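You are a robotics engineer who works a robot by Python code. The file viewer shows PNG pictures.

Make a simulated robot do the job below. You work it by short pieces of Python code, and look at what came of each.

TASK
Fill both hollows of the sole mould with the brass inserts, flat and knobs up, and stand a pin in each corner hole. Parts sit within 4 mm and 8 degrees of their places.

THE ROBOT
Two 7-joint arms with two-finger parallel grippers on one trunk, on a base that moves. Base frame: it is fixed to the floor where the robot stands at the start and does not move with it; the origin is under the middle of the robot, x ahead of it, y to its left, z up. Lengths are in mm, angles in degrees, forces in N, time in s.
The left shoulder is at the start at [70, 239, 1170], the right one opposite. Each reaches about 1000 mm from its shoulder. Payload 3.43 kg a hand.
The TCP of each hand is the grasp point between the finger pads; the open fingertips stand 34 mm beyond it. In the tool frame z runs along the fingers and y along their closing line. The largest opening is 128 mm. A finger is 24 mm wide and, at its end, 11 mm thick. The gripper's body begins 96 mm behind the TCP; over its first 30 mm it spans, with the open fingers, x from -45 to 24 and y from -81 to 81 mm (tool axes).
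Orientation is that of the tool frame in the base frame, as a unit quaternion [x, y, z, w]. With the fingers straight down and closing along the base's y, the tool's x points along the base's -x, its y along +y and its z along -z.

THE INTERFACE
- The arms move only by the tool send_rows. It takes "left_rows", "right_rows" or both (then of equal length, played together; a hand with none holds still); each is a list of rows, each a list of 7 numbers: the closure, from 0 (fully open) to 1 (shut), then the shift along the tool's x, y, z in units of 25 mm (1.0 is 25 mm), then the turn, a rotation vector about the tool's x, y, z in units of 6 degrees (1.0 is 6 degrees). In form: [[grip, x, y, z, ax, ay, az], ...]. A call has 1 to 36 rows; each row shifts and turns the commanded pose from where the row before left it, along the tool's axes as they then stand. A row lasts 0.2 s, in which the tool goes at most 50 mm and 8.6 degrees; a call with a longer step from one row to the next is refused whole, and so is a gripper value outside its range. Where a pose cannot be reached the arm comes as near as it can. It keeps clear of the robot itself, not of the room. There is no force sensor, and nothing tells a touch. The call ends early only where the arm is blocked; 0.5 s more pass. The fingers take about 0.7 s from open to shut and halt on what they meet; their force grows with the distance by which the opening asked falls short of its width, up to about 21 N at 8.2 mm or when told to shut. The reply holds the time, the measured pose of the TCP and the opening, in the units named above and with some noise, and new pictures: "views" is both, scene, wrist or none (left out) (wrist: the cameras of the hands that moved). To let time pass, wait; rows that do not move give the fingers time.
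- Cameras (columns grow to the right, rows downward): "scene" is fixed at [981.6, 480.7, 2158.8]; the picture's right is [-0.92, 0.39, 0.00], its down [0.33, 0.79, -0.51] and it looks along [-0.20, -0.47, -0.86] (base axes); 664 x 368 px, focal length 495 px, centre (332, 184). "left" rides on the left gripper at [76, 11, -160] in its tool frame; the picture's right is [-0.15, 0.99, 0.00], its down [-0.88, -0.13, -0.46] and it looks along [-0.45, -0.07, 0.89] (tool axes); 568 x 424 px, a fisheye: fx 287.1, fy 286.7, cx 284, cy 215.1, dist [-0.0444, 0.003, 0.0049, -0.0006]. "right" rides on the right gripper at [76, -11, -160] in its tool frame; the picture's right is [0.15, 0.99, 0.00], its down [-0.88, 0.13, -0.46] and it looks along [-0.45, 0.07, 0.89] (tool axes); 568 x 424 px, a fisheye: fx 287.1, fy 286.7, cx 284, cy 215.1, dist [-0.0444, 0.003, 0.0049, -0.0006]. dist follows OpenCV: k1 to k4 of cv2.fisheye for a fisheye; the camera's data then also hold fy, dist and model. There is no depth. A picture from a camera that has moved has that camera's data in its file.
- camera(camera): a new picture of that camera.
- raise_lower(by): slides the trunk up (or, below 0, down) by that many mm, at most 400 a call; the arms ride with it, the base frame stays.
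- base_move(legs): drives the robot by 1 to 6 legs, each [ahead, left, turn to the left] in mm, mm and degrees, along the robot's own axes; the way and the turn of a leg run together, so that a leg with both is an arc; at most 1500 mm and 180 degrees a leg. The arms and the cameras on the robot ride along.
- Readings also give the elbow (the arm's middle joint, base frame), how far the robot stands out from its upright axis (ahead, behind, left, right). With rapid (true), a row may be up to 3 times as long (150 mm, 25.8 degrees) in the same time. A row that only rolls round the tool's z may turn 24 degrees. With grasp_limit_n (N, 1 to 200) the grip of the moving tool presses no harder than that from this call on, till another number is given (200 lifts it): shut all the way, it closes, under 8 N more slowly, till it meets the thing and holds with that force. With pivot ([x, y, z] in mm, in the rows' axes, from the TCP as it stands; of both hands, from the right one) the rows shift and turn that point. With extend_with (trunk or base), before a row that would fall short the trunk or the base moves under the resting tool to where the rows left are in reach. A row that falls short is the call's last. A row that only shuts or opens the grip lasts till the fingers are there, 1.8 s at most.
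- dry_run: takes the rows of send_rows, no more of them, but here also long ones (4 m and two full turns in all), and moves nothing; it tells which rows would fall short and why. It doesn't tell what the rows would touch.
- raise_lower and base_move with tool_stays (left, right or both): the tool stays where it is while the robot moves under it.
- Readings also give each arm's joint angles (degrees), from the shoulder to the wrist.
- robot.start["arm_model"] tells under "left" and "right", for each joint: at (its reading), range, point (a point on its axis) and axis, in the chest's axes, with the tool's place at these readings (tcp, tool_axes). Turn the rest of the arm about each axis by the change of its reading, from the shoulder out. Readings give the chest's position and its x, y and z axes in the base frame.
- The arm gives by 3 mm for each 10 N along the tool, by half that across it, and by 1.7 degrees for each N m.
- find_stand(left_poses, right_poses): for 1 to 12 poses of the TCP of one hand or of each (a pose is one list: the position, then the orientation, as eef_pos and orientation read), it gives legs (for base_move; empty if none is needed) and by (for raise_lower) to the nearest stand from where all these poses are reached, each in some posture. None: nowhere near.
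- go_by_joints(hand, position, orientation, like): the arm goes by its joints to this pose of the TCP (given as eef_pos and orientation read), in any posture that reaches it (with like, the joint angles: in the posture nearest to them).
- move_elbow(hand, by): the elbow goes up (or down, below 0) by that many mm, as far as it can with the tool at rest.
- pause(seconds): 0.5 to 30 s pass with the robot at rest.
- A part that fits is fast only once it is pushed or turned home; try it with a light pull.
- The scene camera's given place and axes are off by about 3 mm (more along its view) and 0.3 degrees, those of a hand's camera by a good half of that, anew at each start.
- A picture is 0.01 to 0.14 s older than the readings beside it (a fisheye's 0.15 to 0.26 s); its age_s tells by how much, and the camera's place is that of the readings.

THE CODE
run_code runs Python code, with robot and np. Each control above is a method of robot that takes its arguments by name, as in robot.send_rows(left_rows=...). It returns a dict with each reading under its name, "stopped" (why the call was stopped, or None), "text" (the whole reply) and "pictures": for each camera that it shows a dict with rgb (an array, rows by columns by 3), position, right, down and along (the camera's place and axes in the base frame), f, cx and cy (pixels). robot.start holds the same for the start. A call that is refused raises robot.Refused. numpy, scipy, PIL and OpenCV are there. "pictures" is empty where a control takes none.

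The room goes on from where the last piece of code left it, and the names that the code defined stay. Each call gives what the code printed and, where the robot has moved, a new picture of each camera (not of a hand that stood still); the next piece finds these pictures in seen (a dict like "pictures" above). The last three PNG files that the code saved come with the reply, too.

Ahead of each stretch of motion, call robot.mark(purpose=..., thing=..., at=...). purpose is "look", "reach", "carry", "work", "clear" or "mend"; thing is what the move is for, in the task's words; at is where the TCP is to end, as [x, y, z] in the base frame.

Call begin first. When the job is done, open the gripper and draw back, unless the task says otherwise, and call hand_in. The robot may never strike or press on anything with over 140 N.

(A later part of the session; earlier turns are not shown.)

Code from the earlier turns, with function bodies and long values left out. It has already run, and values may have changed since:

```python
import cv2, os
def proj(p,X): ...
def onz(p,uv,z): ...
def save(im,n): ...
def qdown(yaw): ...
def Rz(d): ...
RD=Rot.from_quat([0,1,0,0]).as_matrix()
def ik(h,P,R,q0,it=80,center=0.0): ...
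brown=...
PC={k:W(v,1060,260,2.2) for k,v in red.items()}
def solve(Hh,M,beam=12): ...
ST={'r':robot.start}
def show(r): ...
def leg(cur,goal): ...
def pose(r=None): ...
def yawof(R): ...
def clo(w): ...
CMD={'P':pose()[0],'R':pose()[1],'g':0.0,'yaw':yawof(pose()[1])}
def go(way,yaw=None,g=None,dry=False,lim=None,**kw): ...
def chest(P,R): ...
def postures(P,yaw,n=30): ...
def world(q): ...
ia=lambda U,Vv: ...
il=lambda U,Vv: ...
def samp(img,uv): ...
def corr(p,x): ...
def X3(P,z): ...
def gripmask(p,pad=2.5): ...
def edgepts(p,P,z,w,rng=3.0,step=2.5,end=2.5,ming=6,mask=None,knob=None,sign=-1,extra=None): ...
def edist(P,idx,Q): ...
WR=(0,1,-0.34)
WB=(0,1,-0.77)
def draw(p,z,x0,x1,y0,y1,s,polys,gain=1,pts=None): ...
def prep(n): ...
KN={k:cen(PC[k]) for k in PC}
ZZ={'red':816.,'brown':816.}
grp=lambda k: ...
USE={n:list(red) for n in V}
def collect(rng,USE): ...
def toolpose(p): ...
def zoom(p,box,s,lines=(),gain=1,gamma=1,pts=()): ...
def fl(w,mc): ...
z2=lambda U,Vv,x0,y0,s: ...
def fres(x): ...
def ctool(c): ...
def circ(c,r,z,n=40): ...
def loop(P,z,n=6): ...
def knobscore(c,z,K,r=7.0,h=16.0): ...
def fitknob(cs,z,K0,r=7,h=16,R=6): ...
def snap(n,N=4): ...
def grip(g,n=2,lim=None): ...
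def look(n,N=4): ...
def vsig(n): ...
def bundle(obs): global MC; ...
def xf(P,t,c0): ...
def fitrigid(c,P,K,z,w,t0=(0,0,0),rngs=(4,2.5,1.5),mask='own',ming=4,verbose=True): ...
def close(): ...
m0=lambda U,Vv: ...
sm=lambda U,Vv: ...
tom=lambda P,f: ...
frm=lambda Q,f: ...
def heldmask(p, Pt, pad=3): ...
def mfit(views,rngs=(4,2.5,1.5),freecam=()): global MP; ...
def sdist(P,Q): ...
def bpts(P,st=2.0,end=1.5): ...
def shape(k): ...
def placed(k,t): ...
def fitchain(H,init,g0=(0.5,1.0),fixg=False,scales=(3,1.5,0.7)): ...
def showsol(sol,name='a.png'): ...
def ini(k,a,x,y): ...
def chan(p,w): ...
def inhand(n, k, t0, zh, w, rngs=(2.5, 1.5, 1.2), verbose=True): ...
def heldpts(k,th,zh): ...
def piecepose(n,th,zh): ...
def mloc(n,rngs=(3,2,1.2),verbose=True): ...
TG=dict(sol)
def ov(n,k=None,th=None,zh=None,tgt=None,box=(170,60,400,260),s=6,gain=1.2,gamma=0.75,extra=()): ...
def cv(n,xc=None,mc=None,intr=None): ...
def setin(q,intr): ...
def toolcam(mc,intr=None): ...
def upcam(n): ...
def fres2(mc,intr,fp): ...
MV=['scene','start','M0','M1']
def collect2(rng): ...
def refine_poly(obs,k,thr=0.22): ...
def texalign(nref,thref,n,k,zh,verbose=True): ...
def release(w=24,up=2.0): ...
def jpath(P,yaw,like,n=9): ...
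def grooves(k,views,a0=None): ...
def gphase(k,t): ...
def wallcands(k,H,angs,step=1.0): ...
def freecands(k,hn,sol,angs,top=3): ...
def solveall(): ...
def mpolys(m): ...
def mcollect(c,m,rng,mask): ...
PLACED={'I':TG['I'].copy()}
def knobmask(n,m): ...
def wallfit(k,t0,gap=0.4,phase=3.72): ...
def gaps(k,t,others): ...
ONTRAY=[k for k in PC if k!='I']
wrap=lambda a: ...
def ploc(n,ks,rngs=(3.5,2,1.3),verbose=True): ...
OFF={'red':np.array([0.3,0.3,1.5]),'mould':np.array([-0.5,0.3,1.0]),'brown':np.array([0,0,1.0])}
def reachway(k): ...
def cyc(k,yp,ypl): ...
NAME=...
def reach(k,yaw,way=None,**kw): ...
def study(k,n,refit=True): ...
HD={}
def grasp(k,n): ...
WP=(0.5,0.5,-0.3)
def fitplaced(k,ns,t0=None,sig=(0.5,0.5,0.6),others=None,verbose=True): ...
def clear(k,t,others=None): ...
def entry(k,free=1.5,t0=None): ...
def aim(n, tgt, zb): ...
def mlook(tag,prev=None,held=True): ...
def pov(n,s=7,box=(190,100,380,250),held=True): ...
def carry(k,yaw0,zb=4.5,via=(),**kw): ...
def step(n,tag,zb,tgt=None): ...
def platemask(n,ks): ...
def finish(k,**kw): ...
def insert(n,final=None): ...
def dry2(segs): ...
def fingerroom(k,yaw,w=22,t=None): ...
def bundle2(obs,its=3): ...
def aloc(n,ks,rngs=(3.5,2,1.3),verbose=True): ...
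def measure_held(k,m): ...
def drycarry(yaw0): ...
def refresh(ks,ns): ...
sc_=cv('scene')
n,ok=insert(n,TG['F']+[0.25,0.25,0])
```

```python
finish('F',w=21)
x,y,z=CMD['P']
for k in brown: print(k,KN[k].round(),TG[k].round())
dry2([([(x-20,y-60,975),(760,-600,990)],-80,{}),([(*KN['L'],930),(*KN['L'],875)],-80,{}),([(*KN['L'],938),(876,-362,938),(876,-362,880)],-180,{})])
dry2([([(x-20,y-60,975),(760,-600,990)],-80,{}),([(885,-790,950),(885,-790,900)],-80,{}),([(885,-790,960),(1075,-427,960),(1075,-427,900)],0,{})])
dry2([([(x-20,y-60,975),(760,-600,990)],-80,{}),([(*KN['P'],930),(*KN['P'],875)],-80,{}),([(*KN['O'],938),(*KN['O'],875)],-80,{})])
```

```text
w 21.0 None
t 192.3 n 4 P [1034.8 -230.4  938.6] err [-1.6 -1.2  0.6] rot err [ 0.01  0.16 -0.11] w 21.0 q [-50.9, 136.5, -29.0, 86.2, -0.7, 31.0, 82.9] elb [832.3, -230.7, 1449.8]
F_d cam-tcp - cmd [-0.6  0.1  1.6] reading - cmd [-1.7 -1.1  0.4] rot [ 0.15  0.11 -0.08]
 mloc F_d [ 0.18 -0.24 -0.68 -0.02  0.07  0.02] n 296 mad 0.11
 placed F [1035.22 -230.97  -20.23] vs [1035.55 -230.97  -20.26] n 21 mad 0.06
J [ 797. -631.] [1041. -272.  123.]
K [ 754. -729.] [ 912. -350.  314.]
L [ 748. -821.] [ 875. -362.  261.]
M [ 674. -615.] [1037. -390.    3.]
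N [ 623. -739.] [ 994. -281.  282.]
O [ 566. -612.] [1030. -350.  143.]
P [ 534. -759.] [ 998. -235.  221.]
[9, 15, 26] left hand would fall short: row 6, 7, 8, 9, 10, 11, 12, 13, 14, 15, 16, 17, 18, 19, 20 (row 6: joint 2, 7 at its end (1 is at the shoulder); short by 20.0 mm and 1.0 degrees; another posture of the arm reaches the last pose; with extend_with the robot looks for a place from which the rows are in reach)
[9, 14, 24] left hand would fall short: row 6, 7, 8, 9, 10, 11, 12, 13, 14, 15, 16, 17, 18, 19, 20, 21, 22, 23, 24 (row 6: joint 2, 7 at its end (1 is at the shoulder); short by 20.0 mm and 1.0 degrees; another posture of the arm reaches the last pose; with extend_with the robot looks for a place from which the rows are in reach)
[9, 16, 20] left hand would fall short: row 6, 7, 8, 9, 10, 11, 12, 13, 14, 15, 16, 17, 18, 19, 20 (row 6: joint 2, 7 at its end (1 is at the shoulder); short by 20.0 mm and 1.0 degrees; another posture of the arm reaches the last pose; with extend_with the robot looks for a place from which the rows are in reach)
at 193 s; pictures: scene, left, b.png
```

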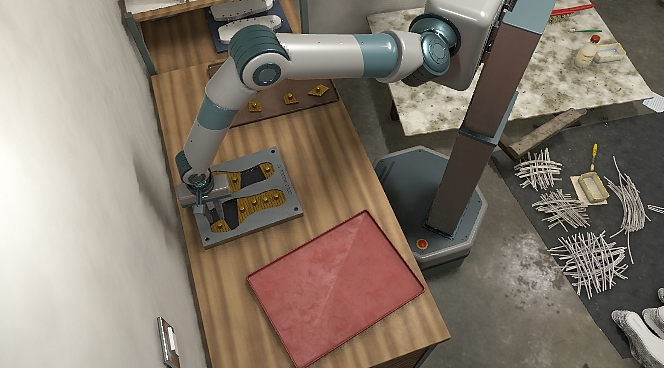

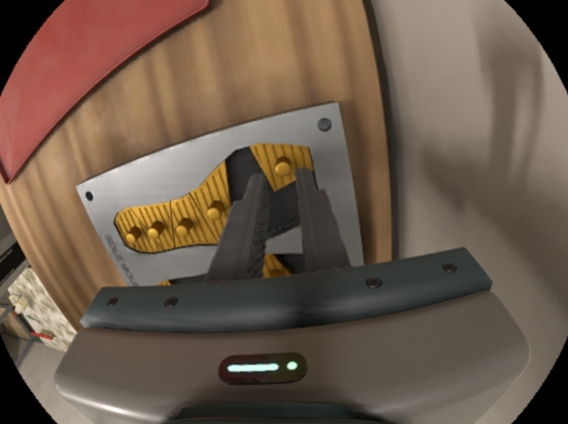

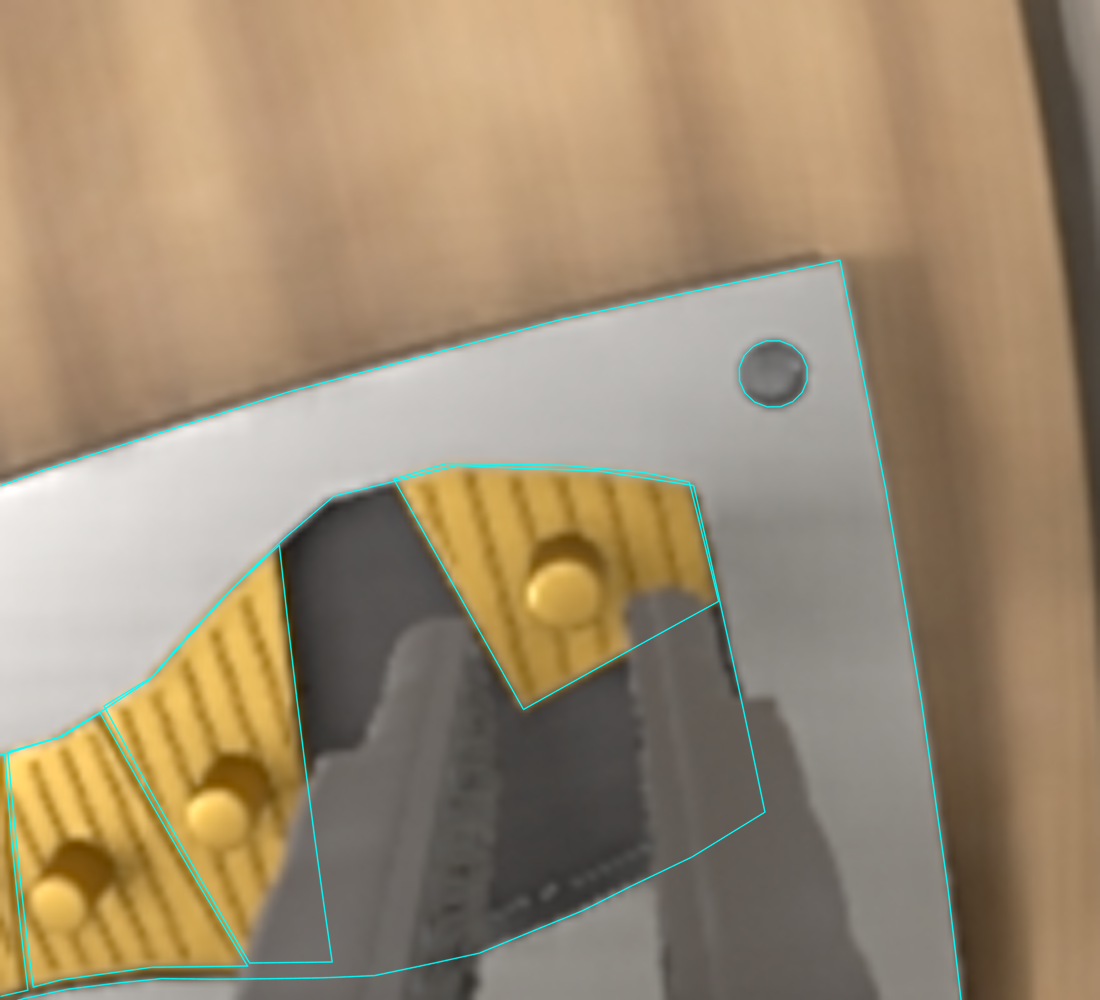

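```python
def follow(q,P0,y0,P1,y1,n=12):
    for u in np.linspace(0,1,n)[1:]:
        p,R=chest(np.array(P0)+(np.array(P1)-P0)*u,Rz(y0+(y1-y0)*u)@RD);q,e,m=ik('left',p,R,q,it=15)
    return q,e,m
BODY=np.array([[x,y,z] for x in(-45,24) for y in(-81,81) for z in(-96,-126)]+[[x,y,36] for x in(-12,12) for y in(-22,22)]+[[100,11,-160]])
def jeval(q0,q1):
    lo=1e9;xm=0;tilt=0;ym=0;dev=0;A=world(q0)[0];B=world(q1)[0];el=1e9
    for u in np.linspace(0,1,15):
        P,R,pts=world(q0+(q1-q0)*u);Bd=BODY@R.T+P;lo=min(lo,Bd[:,2].min());xm=max(xm,Bd[:,0].max(),pts[5][0]+65);ym=min(ym,Bd[:,1].min());tilt=max(tilt,np.degrees(np.arccos(-R[2,2])));el=min(el,pts[3][2])
        s=np.clip((P-A)@(B-A)/((B-A)@(B-A)+1e-9),0,1);dev=max(dev,np.linalg.norm(P-A-s*(B-A)))
    return dict(lo=round(lo),xmax=round(xm),ymin=round(ym),tilt=round(tilt),dev=round(dev),elbow=round(el))
qc=np.array(ST['r']['left_joint angles']);res=[]
for Wp in[(950,-250,1040),(900,-280,1060),(950,-200,1060),(880,-230,1060),(980,-270,1060)]:
    q0,e,m=follow(qc,CMD['P'],CMD['yaw'],Wp,-90);print(Wp,q0.round(),round(e,1),round(m))
    for Tp in[(880,-400,1060),(850,-500,1040),(760,-600,1010)]:
        for like in([60,55,-60,110,75,-100,30],[90,55,-100,110,85,-80,30],[110,50,-125,110,95,-65,30]):
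            p,R=chest(Tp,Rz(-80)@RD);q1,e,m=ik('left',p,R,like)
            if e<1 and m>3: print('    ',Tp,q1.round(),jeval(q0,q1))
```

```text
(950, -250, 1040) [-34. 147. -38. 107.  -1.  28.  93.] 5.8 0
code85:10: RuntimeWarning: invalid value encountered in arccos
  P,R,pts=world(q0+(q1-q0)*u);Bd=BODY@R.T+P;lo=min(lo,Bd[:,2].min());xm=max(xm,Bd[:,0].max(),pts[5][0]+65);ym=min(ym,Bd[:,1].min());tilt=max(tilt,np.degrees(np.arccos(-R[2,2])));el=min(el,pts[3][2])
     (880, -400, 1060) [  62.   75.  -54.  115.   87. -101.    8.] {'lo': 962, 'xmax': 1133, 'ymin': -458, 'tilt': 45, 'dev': 153, 'elbow': 1232}
     (880, -400, 1060) [ 99.  77. -98. 115.  92. -90.   8.] {'lo': 922, 'xmax': 1111, 'ymin': -458, 'tilt': 43, 'dev': 168, 'elbow': 1271}
     (880, -400, 1060) [ 124.   74. -129.  115.   96.  -81.    7.] {'lo': 883, 'xmax': 1086, 'ymin': -458, 'tilt': 41, 'dev': 178, 'elbow': 1269}
     (850, -500, 1040) [  65.   60.  -57.  111.   82. -104.   17.] {'lo': 908, 'xmax': 1129, 'ymin': -558, 'tilt': 44, 'dev': 144, 'elbow': 1192}
     (850, -500, 1040) [ 96.  64. -98. 111.  91. -86.  18.] {'lo': 877, 'xmax': 1101, 'ymin': -558, 'tilt': 40, 'dev': 146, 'elbow': 1246}
     (850, -500, 1040) [ 116.   59. -127.  111.   98.  -73.   16.] {'lo': 838, 'xmax': 1072, 'ymin': -558, 'tilt': 38, 'dev': 164, 'elbow': 1253}
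     (760, -600, 1010) [  65.   44.  -61.  111.   77. -106.   31.] {'lo': 844, 'xmax': 1104, 'ymin': -658, 'tilt': 41, 'dev': 170, 'elbow': 1141}
     (760, -600, 1010) [ 92.  48. -98. 111.  89. -83.  34.] {'lo': 822, 'xmax': 1074, 'ymin': -658, 'tilt': 37, 'dev': 177, 'elbow': 1205}
     (760, -600, 1010) [ 110.   43. -124.  111.   97.  -67.   33.] {'lo': 797, 'xmax': 1060, 'ymin': -658, 'tilt': 35, 'dev': 190, 'elbow': 1218}
(900, -280, 1060) [-27. 147. -34. 116. -17.  25. 112.] 12.8 0
     (880, -400, 1060) [  62.   75.  -54.  115.   87. -101.    8.] {'lo': 983, 'xmax': 1123, 'ymin': -458, 'tilt': 52, 'dev': 193, 'elbow': 1232}
     (880, -400, 1060) [ 99.  77. -98. 115.  92. -90.   8.] {'lo': 948, 'xmax': 1101, 'ymin': -458, 'tilt': 49, 'dev': 190, 'elbow': 1272}
     (880, -400, 1060) [ 124.   74. -129.  115.   96.  -81.    7.] {'lo': 910, 'xmax': 1074, 'ymin': -458, 'tilt': 46, 'dev': 179, 'elbow': 1271}
     (850, -500, 1040) [  65.   60.  -57.  111.   82. -104.   17.] {'lo': 937, 'xmax': 1120, 'ymin': -558, 'tilt': 51, 'dev': 184, 'elbow': 1194}
     (850, -500, 1040) [ 96.  64. -98. 111.  91. -86.  18.] {'lo': 905, 'xmax': 1091, 'ymin': -558, 'tilt': 46, 'dev': 165, 'elbow': 1249}
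     (850, -500, 1040) [ 116.   59. -127.  111.   98.  -73.   16.] {'lo': 872, 'xmax': 1056, 'ymin': -558, 'tilt': 43, 'dev': 161, 'elbow': 1256}
     (760, -600, 1010) [  65.   44.  -61.  111.   77. -106.   31.] {'lo': 879, 'xmax': 1095, 'ymin': -658, 'tilt': 48, 'dev': 179, 'elbow': 1144}
     (760, -600, 1010) [ 92.  48. -98. 111.  89. -83.  34.] {'lo': 858, 'xmax': 1059, 'ymin': -658, 'tilt': 44, 'dev': 174, 'elbow': 1210}
     (760, -600, 1010) [ 110.   43. -124.  111.   97.  -67.   33.] {'lo': 834, 'xmax': 1029, 'ymin': -658, 'tilt': 42, 'dev': 174, 'elbow': 1223}
(950, -200, 1060) [-29. 147. -45. 107.   1.  30.  86.] 0.2 0
     (880, -400, 1060) [  62.   75.  -54.  115.   87. -101.    8.] {'lo': 957, 'xmax': 1127, 'ymin': -458, 'tilt': 44, 'dev': 134, 'elbow': 1232}
     (880, -400, 1060) [ 99.  77. -98. 115.  92. -90.   8.] {'lo': 916, 'xmax': 1100, 'ymin': -458, 'tilt': 42, 'dev': 138, 'elbow': 1271}
     (880, -400, 1060) [ 124.   74. -129.  115.   96.  -81.    7.] {'lo': 875, 'xmax': 1073, 'ymin': -458, 'tilt': 40, 'dev': 151, 'elbow': 1269}
     (850, -500, 1040) [  65.   60.  -57.  111.   82. -104.   17.] {'lo': 903, 'xmax': 1122, 'ymin': -558, 'tilt': 42, 'dev': 151, 'elbow': 1193}
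     (850, -500, 1040) [ 96.  64. -98. 111.  91. -86.  18.] {'lo': 871, 'xmax': 1090, 'ymin': -558, 'tilt': 39, 'dev': 163, 'elbow': 1247}
     (850, -500, 1040) [ 116.   59. -127.  111.   98.  -73.   16.] {'lo': 832, 'xmax': 1059, 'ymin': -558, 'tilt': 36, 'dev': 187, 'elbow': 1254}
     (760, -600, 1010) [  65.   44.  -61.  111.   77. -106.   31.] {'lo': 839, 'xmax': 1095, 'ymin': -658, 'tilt': 39, 'dev': 193, 'elbow': 1142}
     (760, -600, 1010) [ 92.  48. -98. 111.  89. -83.  34.] {'lo': 817, 'xmax': 1063, 'ymin': -658, 'tilt': 36, 'dev': 197, 'elbow': 1207}
     (760, -600, 1010) [ 110.   43. -124.  111.   97.  -67.   33.] {'lo': 794, 'xmax': 1051, 'ymin': -658, 'tilt': 34, 'dev': 211, 'elbow': 1220}
(880, -230, 1060) [-24. 147. -42. 121. -10.  22.  99.] 15.3 0
     (880, -400, 1060) [  62.   75.  -54.  115.   87. -101.    8.] {'lo': 971, 'xmax': 1096, 'ymin': -458, 'tilt': 46, 'dev': 181, 'elbow': 1232}
     (880, -400, 1060) [ 99.  77. -98. 115.  92. -90.   8.] {'lo': 932, 'xmax': 1069, 'ymin': -458, 'tilt': 43, 'dev': 166, 'elbow': 1272}
     (880, -400, 1060) [ 124.   74. -129.  115.   96.  -81.    7.] {'lo': 895, 'xmax': 1039, 'ymin': -458, 'tilt': 41, 'dev': 155, 'elbow': 1270}
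     (850, -500, 1040) [  65.   60.  -57.  111.   82. -104.   17.] {'lo': 925, 'xmax': 1091, 'ymin': -558, 'tilt': 45, 'dev': 182, 'elbow': 1194}
     (850, -500, 1040) [ 96.  64. -98. 111.  91. -86.  18.] {'lo': 891, 'xmax': 1058, 'ymin': -558, 'tilt': 41, 'dev': 165, 'elbow': 1249}
     (850, -500, 1040) [ 116.   59. -127.  111.   98.  -73.   16.] {'lo': 854, 'xmax': 1021, 'ymin': -558, 'tilt': 38, 'dev': 169, 'elbow': 1256}
     (760, -600, 1010) [  65.   44.  -61.  111.   77. -106.   31.] {'lo': 866, 'xmax': 1063, 'ymin': -658, 'tilt': 42, 'dev': 191, 'elbow': 1145}
     (760, -600, 1010) [ 92.  48. -98. 111.  89. -83.  34.] {'lo': 843, 'xmax': 1025, 'ymin': -658, 'tilt': 38, 'dev': 183, 'elbow': 1210}
     (760, -600, 1010) [ 110.   43. -124.  111.   97.  -67.   33.] {'lo': 819, 'xmax': 1001, 'ymin': -658, 'tilt': 37, 'dev': 184, 'elbow': 1224}
(980, -270, 1060) [-34. 147. -35. 101.  -4.  34.  97.] 6.1 0
     (880, -400, 1060) [  62.   75.  -54.  115.   87. -101.    8.] {'lo': 967, 'xmax': 1161, 'ymin': -458, 'tilt': 49, 'dev': 155, 'elbow': 1232}
     (880, -400, 1060) [ 99.  77. -98. 115.  92. -90.   8.] {'lo': 930, 'xmax': 1140, 'ymin': -458, 'tilt': 47, 'dev': 179, 'elbow': 1271}
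     (880, -400, 1060) [ 124.   74. -129.  115.   96.  -81.    7.] {'lo': 891, 'xmax': 1116, 'ymin': -458, 'tilt': 45, 'dev': 193, 'elbow': 1270}
     (850, -500, 1040) [  65.   60.  -57.  111.   82. -104.   17.] {'lo': 915, 'xmax': 1158, 'ymin': -558, 'tilt': 48, 'dev': 146, 'elbow': 1192}
     (850, -500, 1040) [ 96.  64. -98. 111.  91. -86.  18.] {'lo': 884, 'xmax': 1132, 'ymin': -558, 'tilt': 44, 'dev': 156, 'elbow': 1247}
     (850, -500, 1040) [ 116.   59. -127.  111.   98.  -73.   16.] {'lo': 847, 'xmax': 1103, 'ymin': -558, 'tilt': 42, 'dev': 169, 'elbow': 1253}
     (760, -600, 1010) [  65.   44.  -61.  111.   77. -106.   31.] {'lo': 848, 'xmax': 1135, 'ymin': -658, 'tilt': 44, 'dev': 174, 'elbow': 1141}
     (760, -600, 1010) [ 92.  48. -98. 111.  89. -83.  34.] {'lo': 829, 'xmax': 1106, 'ymin': -658, 'tilt': 41, 'dev': 183, 'elbow': 1205}
     (760, -600, 1010) [ 110.   43. -124.  111.   97.  -67.   33.] {'lo': 804, 'xmax': 1089, 'ymin': -658, 'tilt': 39, 'dev': 196, 'elbow': 1218}
at 193 s; pictures: none, as the robot has not moved
```

```python
import inspect
print({k:len(v) for k,v in PC.items()}); print(USE.keys()); print(MV); print(WB,WR,WP); print(ONTRAY, NAME, OFF)
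p=robot.camera(camera='scene')['pictures']['scene']
from PIL import Image
Image.fromarray(p['rgb']).resize((1328,736),Image.LANCZOS).save('s.png')
```

```text
{'A': 5, 'B': 5, 'C': 5, 'D': 7, 'E': 6, 'F': 7, 'G': 12, 'H': 7, 'I': 11, 'J': 4, 'K': 5, 'L': 4, 'M': 4, 'N': 5, 'O': 4, 'P': 4}
dict_keys(['start', 'I0', 'scene', 'I1', 'I2', 'I3', 'I4', 'I5', 'M0', 'M1', 'M2', 'M5', 'B_h', 'B_g', 'B_d', 'D_h', 'D_g', 'D_d', 'E_h', 'E_g', 'E_d', 'G_h', 'G_g', 'G_d', 'A_h', 'A_g', 'A_d', 'H_h', 'H_g', 'H_d', 'C_h', 'C_d', 'F_h', 'F_d'])
['scene', 'start', 'M0', 'M1', 'M2', 'M5', 'B_d', 'D_d', 'E_d', 'G_d', 'A_d', 'H_d', 'C_d', 'F_d']
(0, 1, -0.77) (0, 1, -0.34) (0.5, 0.5, -0.3)
['J', 'K', 'L', 'M', 'N', 'O', 'P'] {'I': 'left heel', 'B': 'left, second from heel', 'D': 'left waist', 'E': 'left mid', 'P': 'left outer ball', 'N': 'left inner ball', 'F': 'left outer toe', 'J': 'left inner toe', 'G': 'right heel', 'L': 'right, second from heel', 'K': 'right waist', 'A': 'right mid', 'C': 'right inner ball', 'H': 'right outer ball', 'O': 'right inner toe', 'M': 'right outer toe'} {'red': array([ 0.012, -0.484,  0.06 ]), 'mould': array([-0.592, -0.17 ,  1.013]), 'brown': array([0., 0., 1.])}
at 193 s; pictures: s.png
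```

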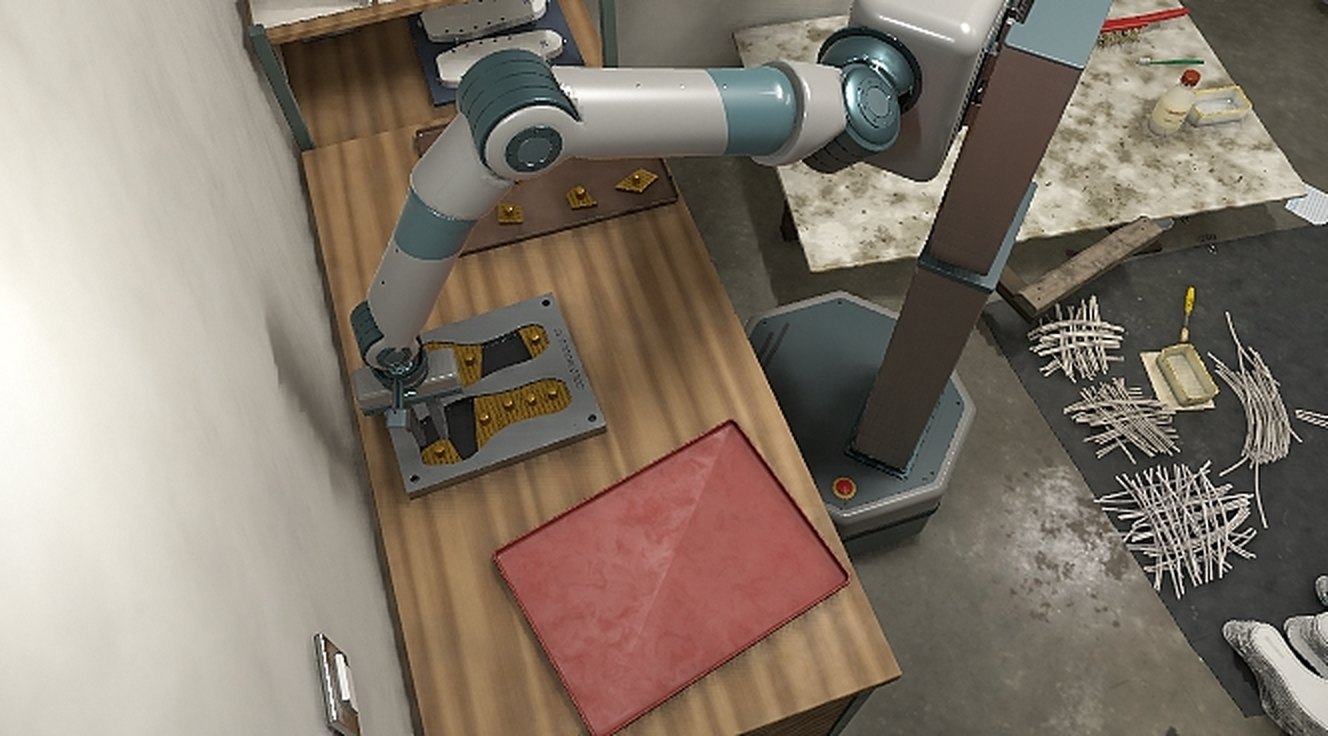

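```python
print(robot.start['arm_model']['left'])
print({k:v.round(1) for k,v in TG.items()});print({k:v.round(1) for k,v in PLACED.items()})
showsol({**{k:TG[k] for k in brown},**PLACED})
print(ST['r']['text'])
```

```text
{'at': [94.48, 7.98, -64.77, 66.62, 83.44, -115.35, 58.19], 'range': [[-66.0, 170.0], [-23.0, 147.0], [-147.0, 147.0], [2.0, 144.0], [-164.0, 164.0], [-115.0, 115.0], [-172.0, 172.0]], 'point': [[65.7, 165.4, 0.3], [65.7, 241.5, 0.2], [192.6, 259.4, 10.6], [491.5, 271.8, 49.0], [571.0, 205.0, 92.4], [679.6, 29.6, 191.5], [679.9, 29.4, 136.5]], 'axis': [[0.0, -1.0, 0.0018], [-0.0818, 0.0018, 0.9966], [-0.987, -0.1389, -0.0808], [0.133, -0.4238, -0.896], [-0.4745, 0.7665, -0.4329], [-0.8493, -0.5279, -0.0039], [-0.0061, 0.0024, 1.0]], 'slides': [False, False, False, False, False, False, False], 'tcp': [681.0, 29.0, -44.5], 'tool_axes': [[-1.0, -0.001, -0.0061], [-0.001, 1.0, -0.0024], [0.0061, -0.0024, -1.0]]}
{'I': array([ 851.6, -257.8,  136.3]), 'B': array([ 883.8, -259.5,  272.7]), 'D': array([ 919.1, -264. ,  283.4]), 'E': array([ 960. , -256.2,  285.1]), 'G': array([ 843. , -360.5,  184.8]), 'A': array([ 948.7, -362.8,  177.3]), 'F': array([1035.3, -231. ,  -20.5]), 'H': array([ 997.3, -394.9,  -61. ]), 'C': array([ 993.8, -351.5,   23.8]), 'J': array([1040.7, -271.5,  123.1]), 'K': array([ 912. , -350.2,  314. ]), 'L': array([ 875.4, -362. ,  261.3]), 'M': array([1036.6, -390.4,    2.9]), 'N': array([ 993.9, -281.1,  282.2]), 'O': array([1029.6, -349.8,  142.6]), 'P': array([ 997.8, -234.8,  221.5])}
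{'I': array([ 852. , -257.7,  135.1]), 'B': array([ 883.7, -259.9,  272.6]), 'D': array([ 919.4, -264.4,  283.5]), 'E': array([ 960.3, -255.7,  284.9]), 'G': array([ 842.8, -359.7,  184.6]), 'A': array([ 948.5, -362.9,  177.1]), 'H': array([ 996.6, -394.8,  -61.3]), 'C': array([ 993.4, -352. ,   24.1]), 'F': array([1035.2, -231. ,  -20.2])}
time_s: 192.8
left_eef_pos: [1034.7, -230.3, 938.4]
left_orientation: [0.75, 0.661, 0.0, -0.001]
left_gripper_width: 21.0
left_joint angles: [-50.9, 136.5, -29.0, 86.2, -0.7, 31.0, 82.9]
left_elbow: [832.3, -230.7, 1449.8]
right_eef_pos: [126.3, -929.7, 1186.0]
right_orientation: [0.423, 0.906, 0.002, -0.001]
right_gripper_width: 128.0
right_joint angles: [-4.5, 114.1, 12.2, 125.7, -66.3, 81.6, -142.5]
right_elbow: [-201.2, -824.3, 1458.1]
trunk travel left (down, up): [-762.0, 178.0]
robot x, y, heading: [208.2, -336.2, -50.2]
stands out: [516.0, 299.0, 789.0, 714.0]
chest position: [210.6, -336.4, 1280.9]
chest axes: [[0.6423, -0.7665, -0.0028], [0.7665, 0.6423, -0.0002], [0.002, -0.002, 1.0]]
at 193 s; pictures: a.png
```

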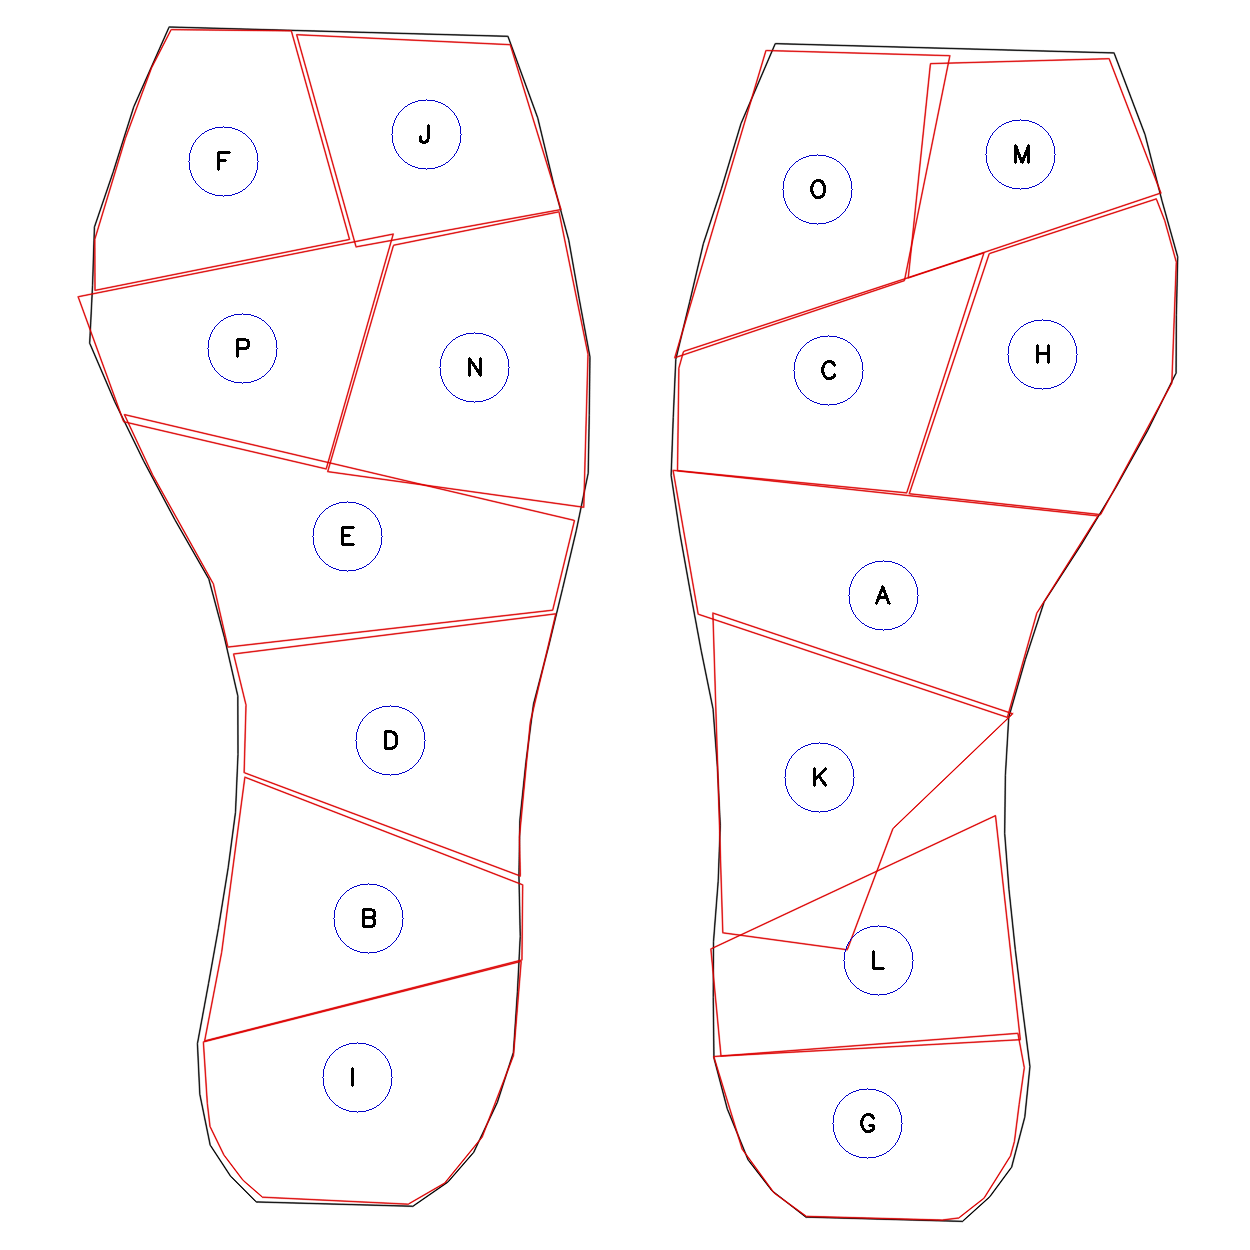

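```python
print(BODY.round())
for P,yw in [((950,-200,1060),-90),((950,-250,1060),-90),((900,-200,1060),-90),((900,-250,1080),-80),((930,-230,1100),-70),((880,-180,1100),-70)]:
    print(P,yw,end=' ');go([P],yw,dry=True)
```

```text
[[ -45  -81  -96]
 [ -45  -81 -126]
 [ -45   81  -96]
 [ -45   81 -126]
 [  24  -81  -96]
 [  24  -81 -126]
 [  24   81  -96]
 [  24   81 -126]
 [ -12  -22   36]
 [ -12   22   36]
 [  12  -22   36]
 [  12   22   36]
 [ 100   11 -160]]
(950, -200, 1060) -90 5 every row is in reach
(950, -250, 1060) -90 5 every row is in reach
(900, -200, 1060) -90 6 every row is in reach
(900, -250, 1080) -80 7 every row is in reach
(930, -230, 1100) -70 6 every row is in reach
(880, -180, 1100) -70 8 every row is in reach
at 193 s; pictures: scene
```

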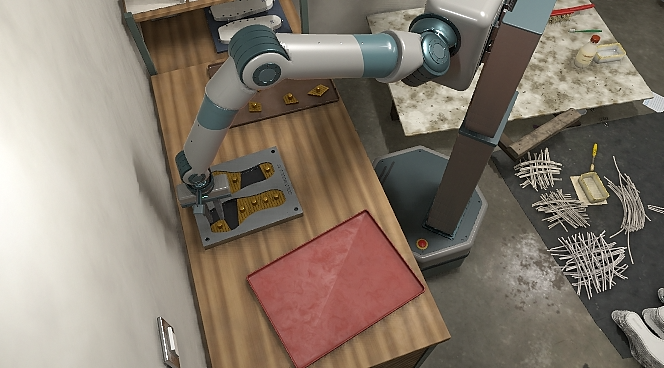

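```python
q0=np.array(ST['r']['left_joint angles'])
def jeval2(q0,q1):
    d=jeval(q0,q1);A=world(q0)[0];B=world(q1)[0];zs=[world(q0+(q1-q0)*u)[0][2] for u in np.linspace(0,1,15)]
    d['sink']=round(min(A[2],B[2])-min(zs));return d
res=[]
for P0,y0 in [((900,-250,1080),-80),((900,-200,1060),-90),((930,-230,1100),-70),((880,-180,1100),-70)]:
    qs,e,m=follow(q0,CMD['P'],CMD['yaw'],P0,y0);print(P0,qs.round(),round(e,1),round(m))
    for P1 in [(850,-400,1060),(820,-500,1040),(850,-300,1080),(800,-400,1080)]:
        for y1 in(-60,-90):
            for like in([99,77,-98,115,92,-90,8],[62,75,-54,115,87,-101,8],[30,75,-30,115,87,-101,8]):
                p,R=chest(P1,Rz(y1)@RD);q1,e,m=ik('left',p,R,like)
                if e<1 and m>3: res.append((P0,P1,y1,q1.round().astype(int).tolist(),round(m),jeval2(qs,q1)))
for r in sorted(res,key=lambda r:-r[-1]['lo'])[:25]: print(r)
```

```text
(900, -250, 1080) [-23. 147. -39. 117. -16.  27. 117.] 14.7 0
(900, -200, 1060) [-25. 147. -46. 117.  -3.  24.  89.] 9.2 0
(930, -230, 1100) [-22. 147. -41. 111. -12.  33. 120.] 13.5 0
(880, -180, 1100) [-17. 147. -50. 120. -10.  27. 113.] 22.1 0
((930, -230, 1100), (850, -300, 1080), -60, [27, 95, -24, 125, 95, -90, 23], 19, {'lo': 1033, 'xmax': 1094, 'ymin': -380, 'tilt': 47, 'dev': 153, 'elbow': 1313, 'sink': 7})
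((930, -230, 1100), (850, -300, 1080), -90, [28, 94, -25, 125, 95, -90, -7], 19, {'lo': 1032, 'xmax': 1095, 'ymin': -355, 'tilt': 47, 'dev': 153, 'elbow': 1311, 'sink': 7})
((900, -250, 1080), (850, -300, 1080), -60, [27, 95, -24, 125, 95, -90, 23], 19, {'lo': 1029, 'xmax': 1078, 'ymin': -379, 'tilt': 47, 'dev': 166, 'elbow': 1313, 'sink': 0})
((900, -250, 1080), (850, -300, 1080), -90, [28, 94, -25, 125, 95, -90, -7], 19, {'lo': 1029, 'xmax': 1078, 'ymin': -364, 'tilt': 47, 'dev': 166, 'elbow': 1311, 'sink': 0})
((880, -180, 1100), (850, -300, 1080), -60, [27, 95, -24, 125, 95, -90, 23], 19, {'lo': 1027, 'xmax': 1061, 'ymin': -379, 'tilt': 43, 'dev': 164, 'elbow': 1313, 'sink': 10})
((880, -180, 1100), (850, -300, 1080), -90, [28, 94, -25, 125, 95, -90, -7], 19, {'lo': 1027, 'xmax': 1061, 'ymin': -352, 'tilt': 43, 'dev': 164, 'elbow': 1311, 'sink': 10})
((900, -250, 1080), (850, -300, 1080), -60, [58, 92, -53, 125, 94, -94, 23], 19, {'lo': 1024, 'xmax': 1087, 'ymin': -379, 'tilt': 49, 'dev': 165, 'elbow': 1292, 'sink': 2})
((900, -250, 1080), (850, -300, 1080), -90, [58, 92, -53, 125, 94, -94, -7], 19, {'lo': 1023, 'xmax': 1088, 'ymin': -345, 'tilt': 49, 'dev': 165, 'elbow': 1292, 'sink': 2})
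((930, -230, 1100), (850, -300, 1080), -60, [58, 92, -53, 125, 94, -94, 23], 19, {'lo': 1022, 'xmax': 1103, 'ymin': -379, 'tilt': 49, 'dev': 145, 'elbow': 1292, 'sink': 17})
((930, -230, 1100), (850, -300, 1080), -90, [58, 92, -53, 125, 94, -94, -7], 19, {'lo': 1021, 'xmax': 1103, 'ymin': -346, 'tilt': 49, 'dev': 145, 'elbow': 1292, 'sink': 17})
((880, -180, 1100), (850, -300, 1080), -60, [58, 92, -53, 125, 94, -94, 23], 19, {'lo': 1016, 'xmax': 1066, 'ymin': -379, 'tilt': 45, 'dev': 159, 'elbow': 1292, 'sink': 21})
((880, -180, 1100), (850, -300, 1080), -90, [58, 92, -53, 125, 94, -94, -7], 19, {'lo': 1015, 'xmax': 1066, 'ymin': -345, 'tilt': 45, 'dev': 159, 'elbow': 1292, 'sink': 21})
((900, -200, 1060), (850, -300, 1080), -90, [28, 94, -25, 125, 95, -90, -7], 19, {'lo': 1010, 'xmax': 1064, 'ymin': -348, 'tilt': 40, 'dev': 147, 'elbow': 1311, 'sink': 2})
((900, -200, 1060), (850, -300, 1080), -60, [58, 92, -53, 125, 94, -94, 23], 19, {'lo': 1009, 'xmax': 1071, 'ymin': -379, 'tilt': 42, 'dev': 139, 'elbow': 1292, 'sink': 0})
((900, -200, 1060), (850, -300, 1080), -60, [27, 95, -24, 125, 95, -90, 23], 19, {'lo': 1009, 'xmax': 1064, 'ymin': -379, 'tilt': 40, 'dev': 147, 'elbow': 1313, 'sink': 2})
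((900, -200, 1060), (850, -300, 1080), -90, [58, 92, -53, 125, 94, -94, -7], 19, {'lo': 1008, 'xmax': 1071, 'ymin': -345, 'tilt': 42, 'dev': 139, 'elbow': 1292, 'sink': 0})
((900, -250, 1080), (800, -400, 1080), -60, [64, 75, -53, 128, 92, -104, 42], 11, {'lo': 996, 'xmax': 1070, 'ymin': -479, 'tilt': 49, 'dev': 143, 'elbow': 1236, 'sink': 31})
((900, -250, 1080), (800, -400, 1080), -90, [64, 75, -53, 128, 92, -104, 12], 11, {'lo': 994, 'xmax': 1071, 'ymin': -447, 'tilt': 49, 'dev': 143, 'elbow': 1236, 'sink': 31})
((900, -250, 1080), (850, -400, 1060), -60, [43, 68, -29, 120, 84, -112, 32], 3, {'lo': 993, 'xmax': 1104, 'ymin': -479, 'tilt': 52, 'dev': 180, 'elbow': 1174, 'sink': 27})
((900, -250, 1080), (850, -300, 1080), -60, [103, 92, -96, 125, 93, -96, 23], 19, {'lo': 993, 'xmax': 1082, 'ymin': -379, 'tilt': 51, 'dev': 178, 'elbow': 1278, 'sink': 33})
((930, -230, 1100), (800, -400, 1080), -60, [64, 75, -53, 128, 92, -104, 42], 11, {'lo': 993, 'xmax': 1087, 'ymin': -479, 'tilt': 48, 'dev': 127, 'elbow': 1236, 'sink': 48})
((900, -250, 1080), (850, -400, 1060), -90, [43, 69, -29, 120, 84, -112, 2], 3, {'lo': 991, 'xmax': 1105, 'ymin': -445, 'tilt': 52, 'dev': 180, 'elbow': 1174, 'sink': 27})
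((900, -250, 1080), (850, -300, 1080), -90, [103, 92, -96, 125, 93, -96, -7], 19, {'lo': 991, 'xmax': 1083, 'ymin': -345, 'tilt': 51, 'dev': 178, 'elbow': 1278, 'sink': 33})
((930, -230, 1100), (800, -400, 1080), -90, [64, 75, -53, 128, 92, -104, 12], 11, {'lo': 991, 'xmax': 1088, 'ymin': -448, 'tilt': 48, 'dev': 127, 'elbow': 1236, 'sink': 49})
((930, -230, 1100), (850, -300, 1080), -60, [103, 92, -96, 125, 93, -96, 23], 19, {'lo': 990, 'xmax': 1095, 'ymin': -379, 'tilt': 51, 'dev': 157, 'elbow': 1278, 'sink': 50})
at 193 s; pictures: none, as the robot has not moved
```

```python
robot.mark(purpose='reach',thing='brass insert (left inner toe)',at=[797,-631,873])
go([(1020,-232,1000),(900,-250,1080)],-90,clo(32),vmax=40,rad=50)
qs=np.array(ST['r']['left_joint angles']);print(ST['r']['chest position'])
res=[]
for P1 in [(850,-400,1080),(820,-450,1060),(820,-400,1080),(800,-450,1080),(850,-350,1080)]:
    for like in([99,77,-98,115,92,-90,8],[80,75,-75,115,87,-101,8],[62,75,-54,115,87,-101,8]):
        p,R=chest(P1,Rz(-100)@RD);q1,e,m=ik('left',p,R,like)
        if e<1 and m>3: res.append((P1,q1.round().astype(int).tolist(),round(m),jeval2(qs,q1)))
for r in sorted(res,key=lambda r:-r[-1]['lo'])[:25]: print(r)
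```

```text
t 194.9 n 7 P [ 898.7 -249.9 1080.2] err [-1.3  0.1  0.2] rot err [ 0.16 -0.16 -0.16] w 31.7 q [-19.2, 145.6, -36.7, 116.9, -28.6, 29.1, 118.0] elb [724.1, -169.3, 1596.9]
[209.6, -335.9, 1281.6]
((850, -350, 1080), [61, 83, -53, 123, 92, -99, -11], 16, {'lo': 1017, 'xmax': 1104, 'ymin': -408, 'tilt': 56, 'dev': 176, 'elbow': 1261, 'sink': 21})
((850, -350, 1080), [80, 84, -73, 123, 93, -96, -11], 19, {'lo': 1007, 'xmax': 1100, 'ymin': -408, 'tilt': 55, 'dev': 167, 'elbow': 1277, 'sink': 31})
((850, -400, 1080), [64, 75, -53, 120, 90, -103, -7], 12, {'lo': 1006, 'xmax': 1113, 'ymin': -458, 'tilt': 57, 'dev': 181, 'elbow': 1238, 'sink': 32})
((820, -400, 1080), [64, 75, -53, 125, 91, -103, -2], 12, {'lo': 1005, 'xmax': 1093, 'ymin': -458, 'tilt': 55, 'dev': 165, 'elbow': 1238, 'sink': 33})
((820, -400, 1080), [81, 77, -73, 125, 93, -98, -2], 17, {'lo': 994, 'xmax': 1087, 'ymin': -458, 'tilt': 54, 'dev': 151, 'elbow': 1265, 'sink': 44})
((850, -400, 1080), [81, 77, -73, 120, 92, -98, -7], 17, {'lo': 992, 'xmax': 1106, 'ymin': -458, 'tilt': 55, 'dev': 168, 'elbow': 1265, 'sink': 45})
((800, -450, 1080), [66, 66, -54, 124, 90, -107, 5], 8, {'lo': 989, 'xmax': 1090, 'ymin': -508, 'tilt': 55, 'dev': 164, 'elbow': 1218, 'sink': 49})
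((850, -350, 1080), [102, 84, -96, 123, 94, -94, -12], 21, {'lo': 987, 'xmax': 1091, 'ymin': -408, 'tilt': 55, 'dev': 161, 'elbow': 1281, 'sink': 51})
((800, -450, 1080), [81, 69, -73, 124, 92, -99, 5], 16, {'lo': 981, 'xmax': 1082, 'ymin': -508, 'tilt': 54, 'dev': 147, 'elbow': 1251, 'sink': 58})
((820, -400, 1080), [101, 77, -97, 125, 94, -92, -3], 19, {'lo': 977, 'xmax': 1076, 'ymin': -458, 'tilt': 53, 'dev': 137, 'elbow': 1276, 'sink': 62})
((820, -450, 1060), [64, 67, -55, 121, 87, -104, 0], 11, {'lo': 976, 'xmax': 1100, 'ymin': -508, 'tilt': 55, 'dev': 168, 'elbow': 1214, 'sink': 42})
((850, -400, 1080), [101, 77, -97, 120, 94, -92, -8], 23, {'lo': 974, 'xmax': 1094, 'ymin': -458, 'tilt': 54, 'dev': 155, 'elbow': 1276, 'sink': 64})
((820, -450, 1060), [79, 70, -74, 121, 90, -97, 1], 18, {'lo': 966, 'xmax': 1091, 'ymin': -508, 'tilt': 54, 'dev': 152, 'elbow': 1248, 'sink': 53})
((800, -450, 1080), [100, 70, -97, 124, 95, -91, 4], 20, {'lo': 965, 'xmax': 1070, 'ymin': -508, 'tilt': 52, 'dev': 136, 'elbow': 1268, 'sink': 75})
((820, -450, 1060), [98, 70, -98, 121, 92, -89, 1], 23, {'lo': 950, 'xmax': 1076, 'ymin': -508, 'tilt': 52, 'dev': 141, 'elbow': 1266, 'sink': 69})
at 195 s; pictures: scene, left
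```

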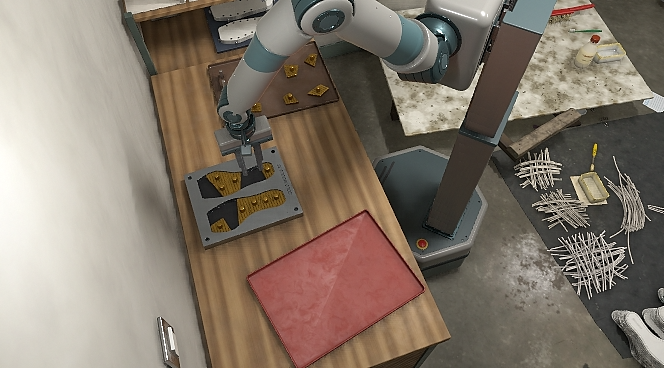

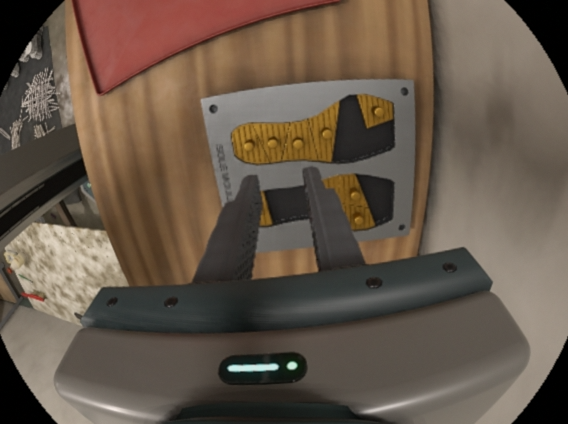

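```python
P1=np.array([820.,-400,1080]);yw=-100
r=robot.go_by_joints(hand='left',position=P1.tolist(),orientation=list(map(float,qdown(yw))),like=[81,77,-73,125,93,-98,-2]);ST['r']=r;print(r['text'])
if not r['stopped']: CMD.update(P=P1,R=Rz(yw)@RD,yaw=yw)
print(pose())
```

```text
time_s: 200.4
left_eef_pos: [819.8, -400.0, 1079.5]
left_orientation: [0.766, 0.643, 0.002, 0.0]
left_gripper_width: 31.7
left_joint angles: [77.8, 77.3, -69.9, 125.5, 92.4, -98.3, -2.1]
left_elbow: [829.7, -63.7, 1267.7]
right_eef_pos: [126.1, -929.9, 1185.7]
right_orientation: [0.423, 0.906, 0.002, -0.001]
right_gripper_width: 128.0
right_joint angles: [-4.7, 114.2, 11.9, 125.8, -66.4, 81.2, -142.5]
right_elbow: [-197.7, -827.8, 1463.5]
trunk travel left (down, up): [-762.0, 178.0]
robot x, y, heading: [208.2, -336.2, -50.2]
stands out: [509.0, 299.0, 728.0, 715.0]
chest position: [210.0, -337.2, 1283.2]
chest axes: [[0.6423, -0.7665, -0.0025], [0.7665, 0.6423, 0.0], [0.0016, -0.0019, 1.0]]
(array([ 819.8, -400. , 1079.5]), array([[ 0.173,  0.985,  0.003],
       [ 0.985, -0.173,  0.003],
       [ 0.003,  0.003, -1.   ]]))
at 200 s; pictures: scene, left
```

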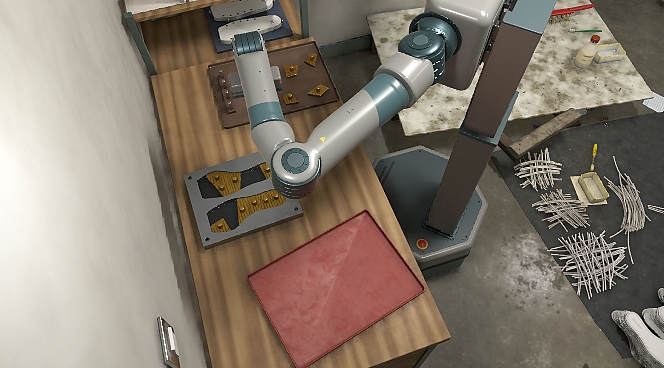

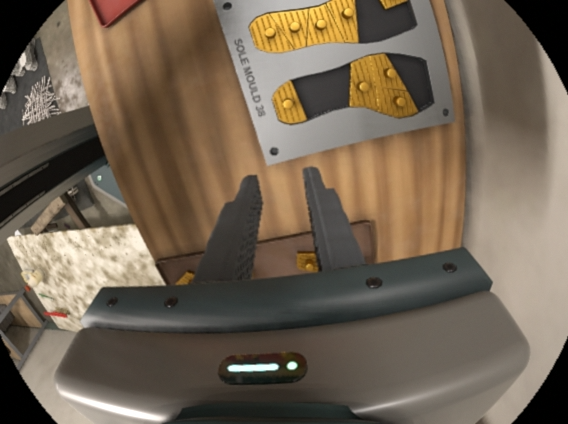

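```python
ZZ['brown']=ZZ['red']
TG['K']=np.array([912,-352,65.])
for k,yp in [('M',0),('O',-140),('N',0),('J',-130),('P',-30),('K',-90),('L',-70)]:
    ypl=yp+wrap(TG[k][2]);print(k,yp,round(ypl),end=' ');cyc(k,yp,ypl)
for k in brown: print(k,[(y,fingerroom(k,y)) for y in range(-90,90,30)])
```

```text
M 0 3 [7, 17] every row is in reach
O -140 3 [8, 20] every row is in reach
N 0 -78 [9, 22] every row is in reach
J -130 -7 [7, 17] every row is in reach
P -30 -169 [10, 25] every row is in reach
K -90 -25 [8, 18] every row is in reach
L -70 -169 [10, 21] every row is in reach
J [(-90, (-2.2, 22.1)), (-60, (-4.9, 18.8)), (-30, (-1.8, 9.6)), (0, (-2.8, 11.5)), (30, (-2.1, 9.2)), (60, (-5.0, 13.6))]
K [(-90, (9.8, 7.5)), (-60, (1.8, 9.2)), (-30, (-2.8, 18.1)), (0, (-0.2, 17.5)), (30, (-2.8, 8.2)), (60, (0.5, 8.1))]
L [(-90, (13.3, 3.6)), (-60, (7.7, 1.1)), (-30, (2.5, 10.4)), (0, (4.2, 15.4)), (30, (2.4, 8.1)), (60, (4.7, 0.7))]
M [(-90, (-1.4, 11.0)), (-60, (-4.1, 8.4)), (-30, (-0.1, 13.5)), (0, (-0.2, 21.7)), (30, (-0.8, 17.8)), (60, (-4.1, 8.7))]
N [(-90, (7.4, 10.7)), (-60, (1.5, 19.8)), (-30, (-2.0, 23.4)), (0, (-0.7, 14.9)), (30, (-2.0, 10.3)), (60, (-0.3, 12.8))]
O [(-90, (-0.3, 7.2)), (-60, (-5.7, 4.3)), (-30, (-5.6, 11.2)), (0, (-6.0, 18.8)), (30, (-5.2, 13.5)), (60, (2.0, 4.6))]
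P [(-90, (7.2, 8.4)), (-60, (8.8, 5.8)), (-30, (5.0, 10.9)), (0, (2.7, 18.5)), (30, (4.6, 15.3)), (60, (2.8, 6.1))]
at 200 s; pictures: scene
```

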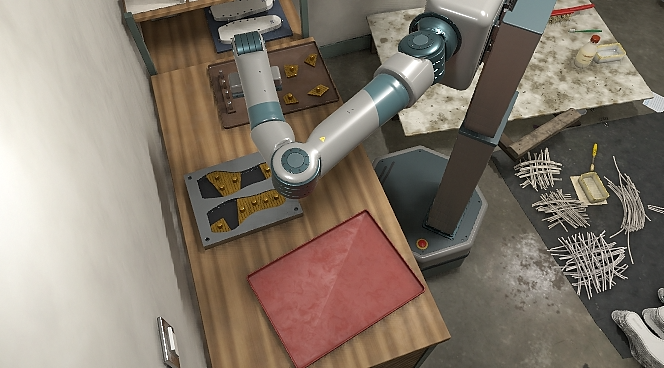

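```python
robot.mark(purpose='reach',thing='brass insert (%s)'%NAME['M'],at=[674,-615,875])
go([(690,-590,1020),(674,-615,965)],0,clo(32),vmax=40,rad=60,yspan=(0,0.95))
p=look('M_t',6)
c=cv('M_t');save(zoom(c,(0,0,568,424),2.2,[proj(c,loop(PC[k],ZZ['brown'])) for k in brown],gamma=0.8),'a.png')
```

```text
t 204.3 n 15 P [ 674.2 -616.   964.4] err [ 0.2 -1.  -0.6] rot err [ 0.23  0.   -0.11] w 31.7 q [71.0, 40.7, -77.9, 118.8, 77.1, -96.3, 125.7] elb [840.9, -321.0, 1171.8]
M_t cam-tcp - cmd [ 0.8  0.5 -0.6] reading - cmd [ 1.  -0.8 -0.8] rot [ 0.22  0.01 -0.12]
at 205 s; pictures: scene, left, a.png
```

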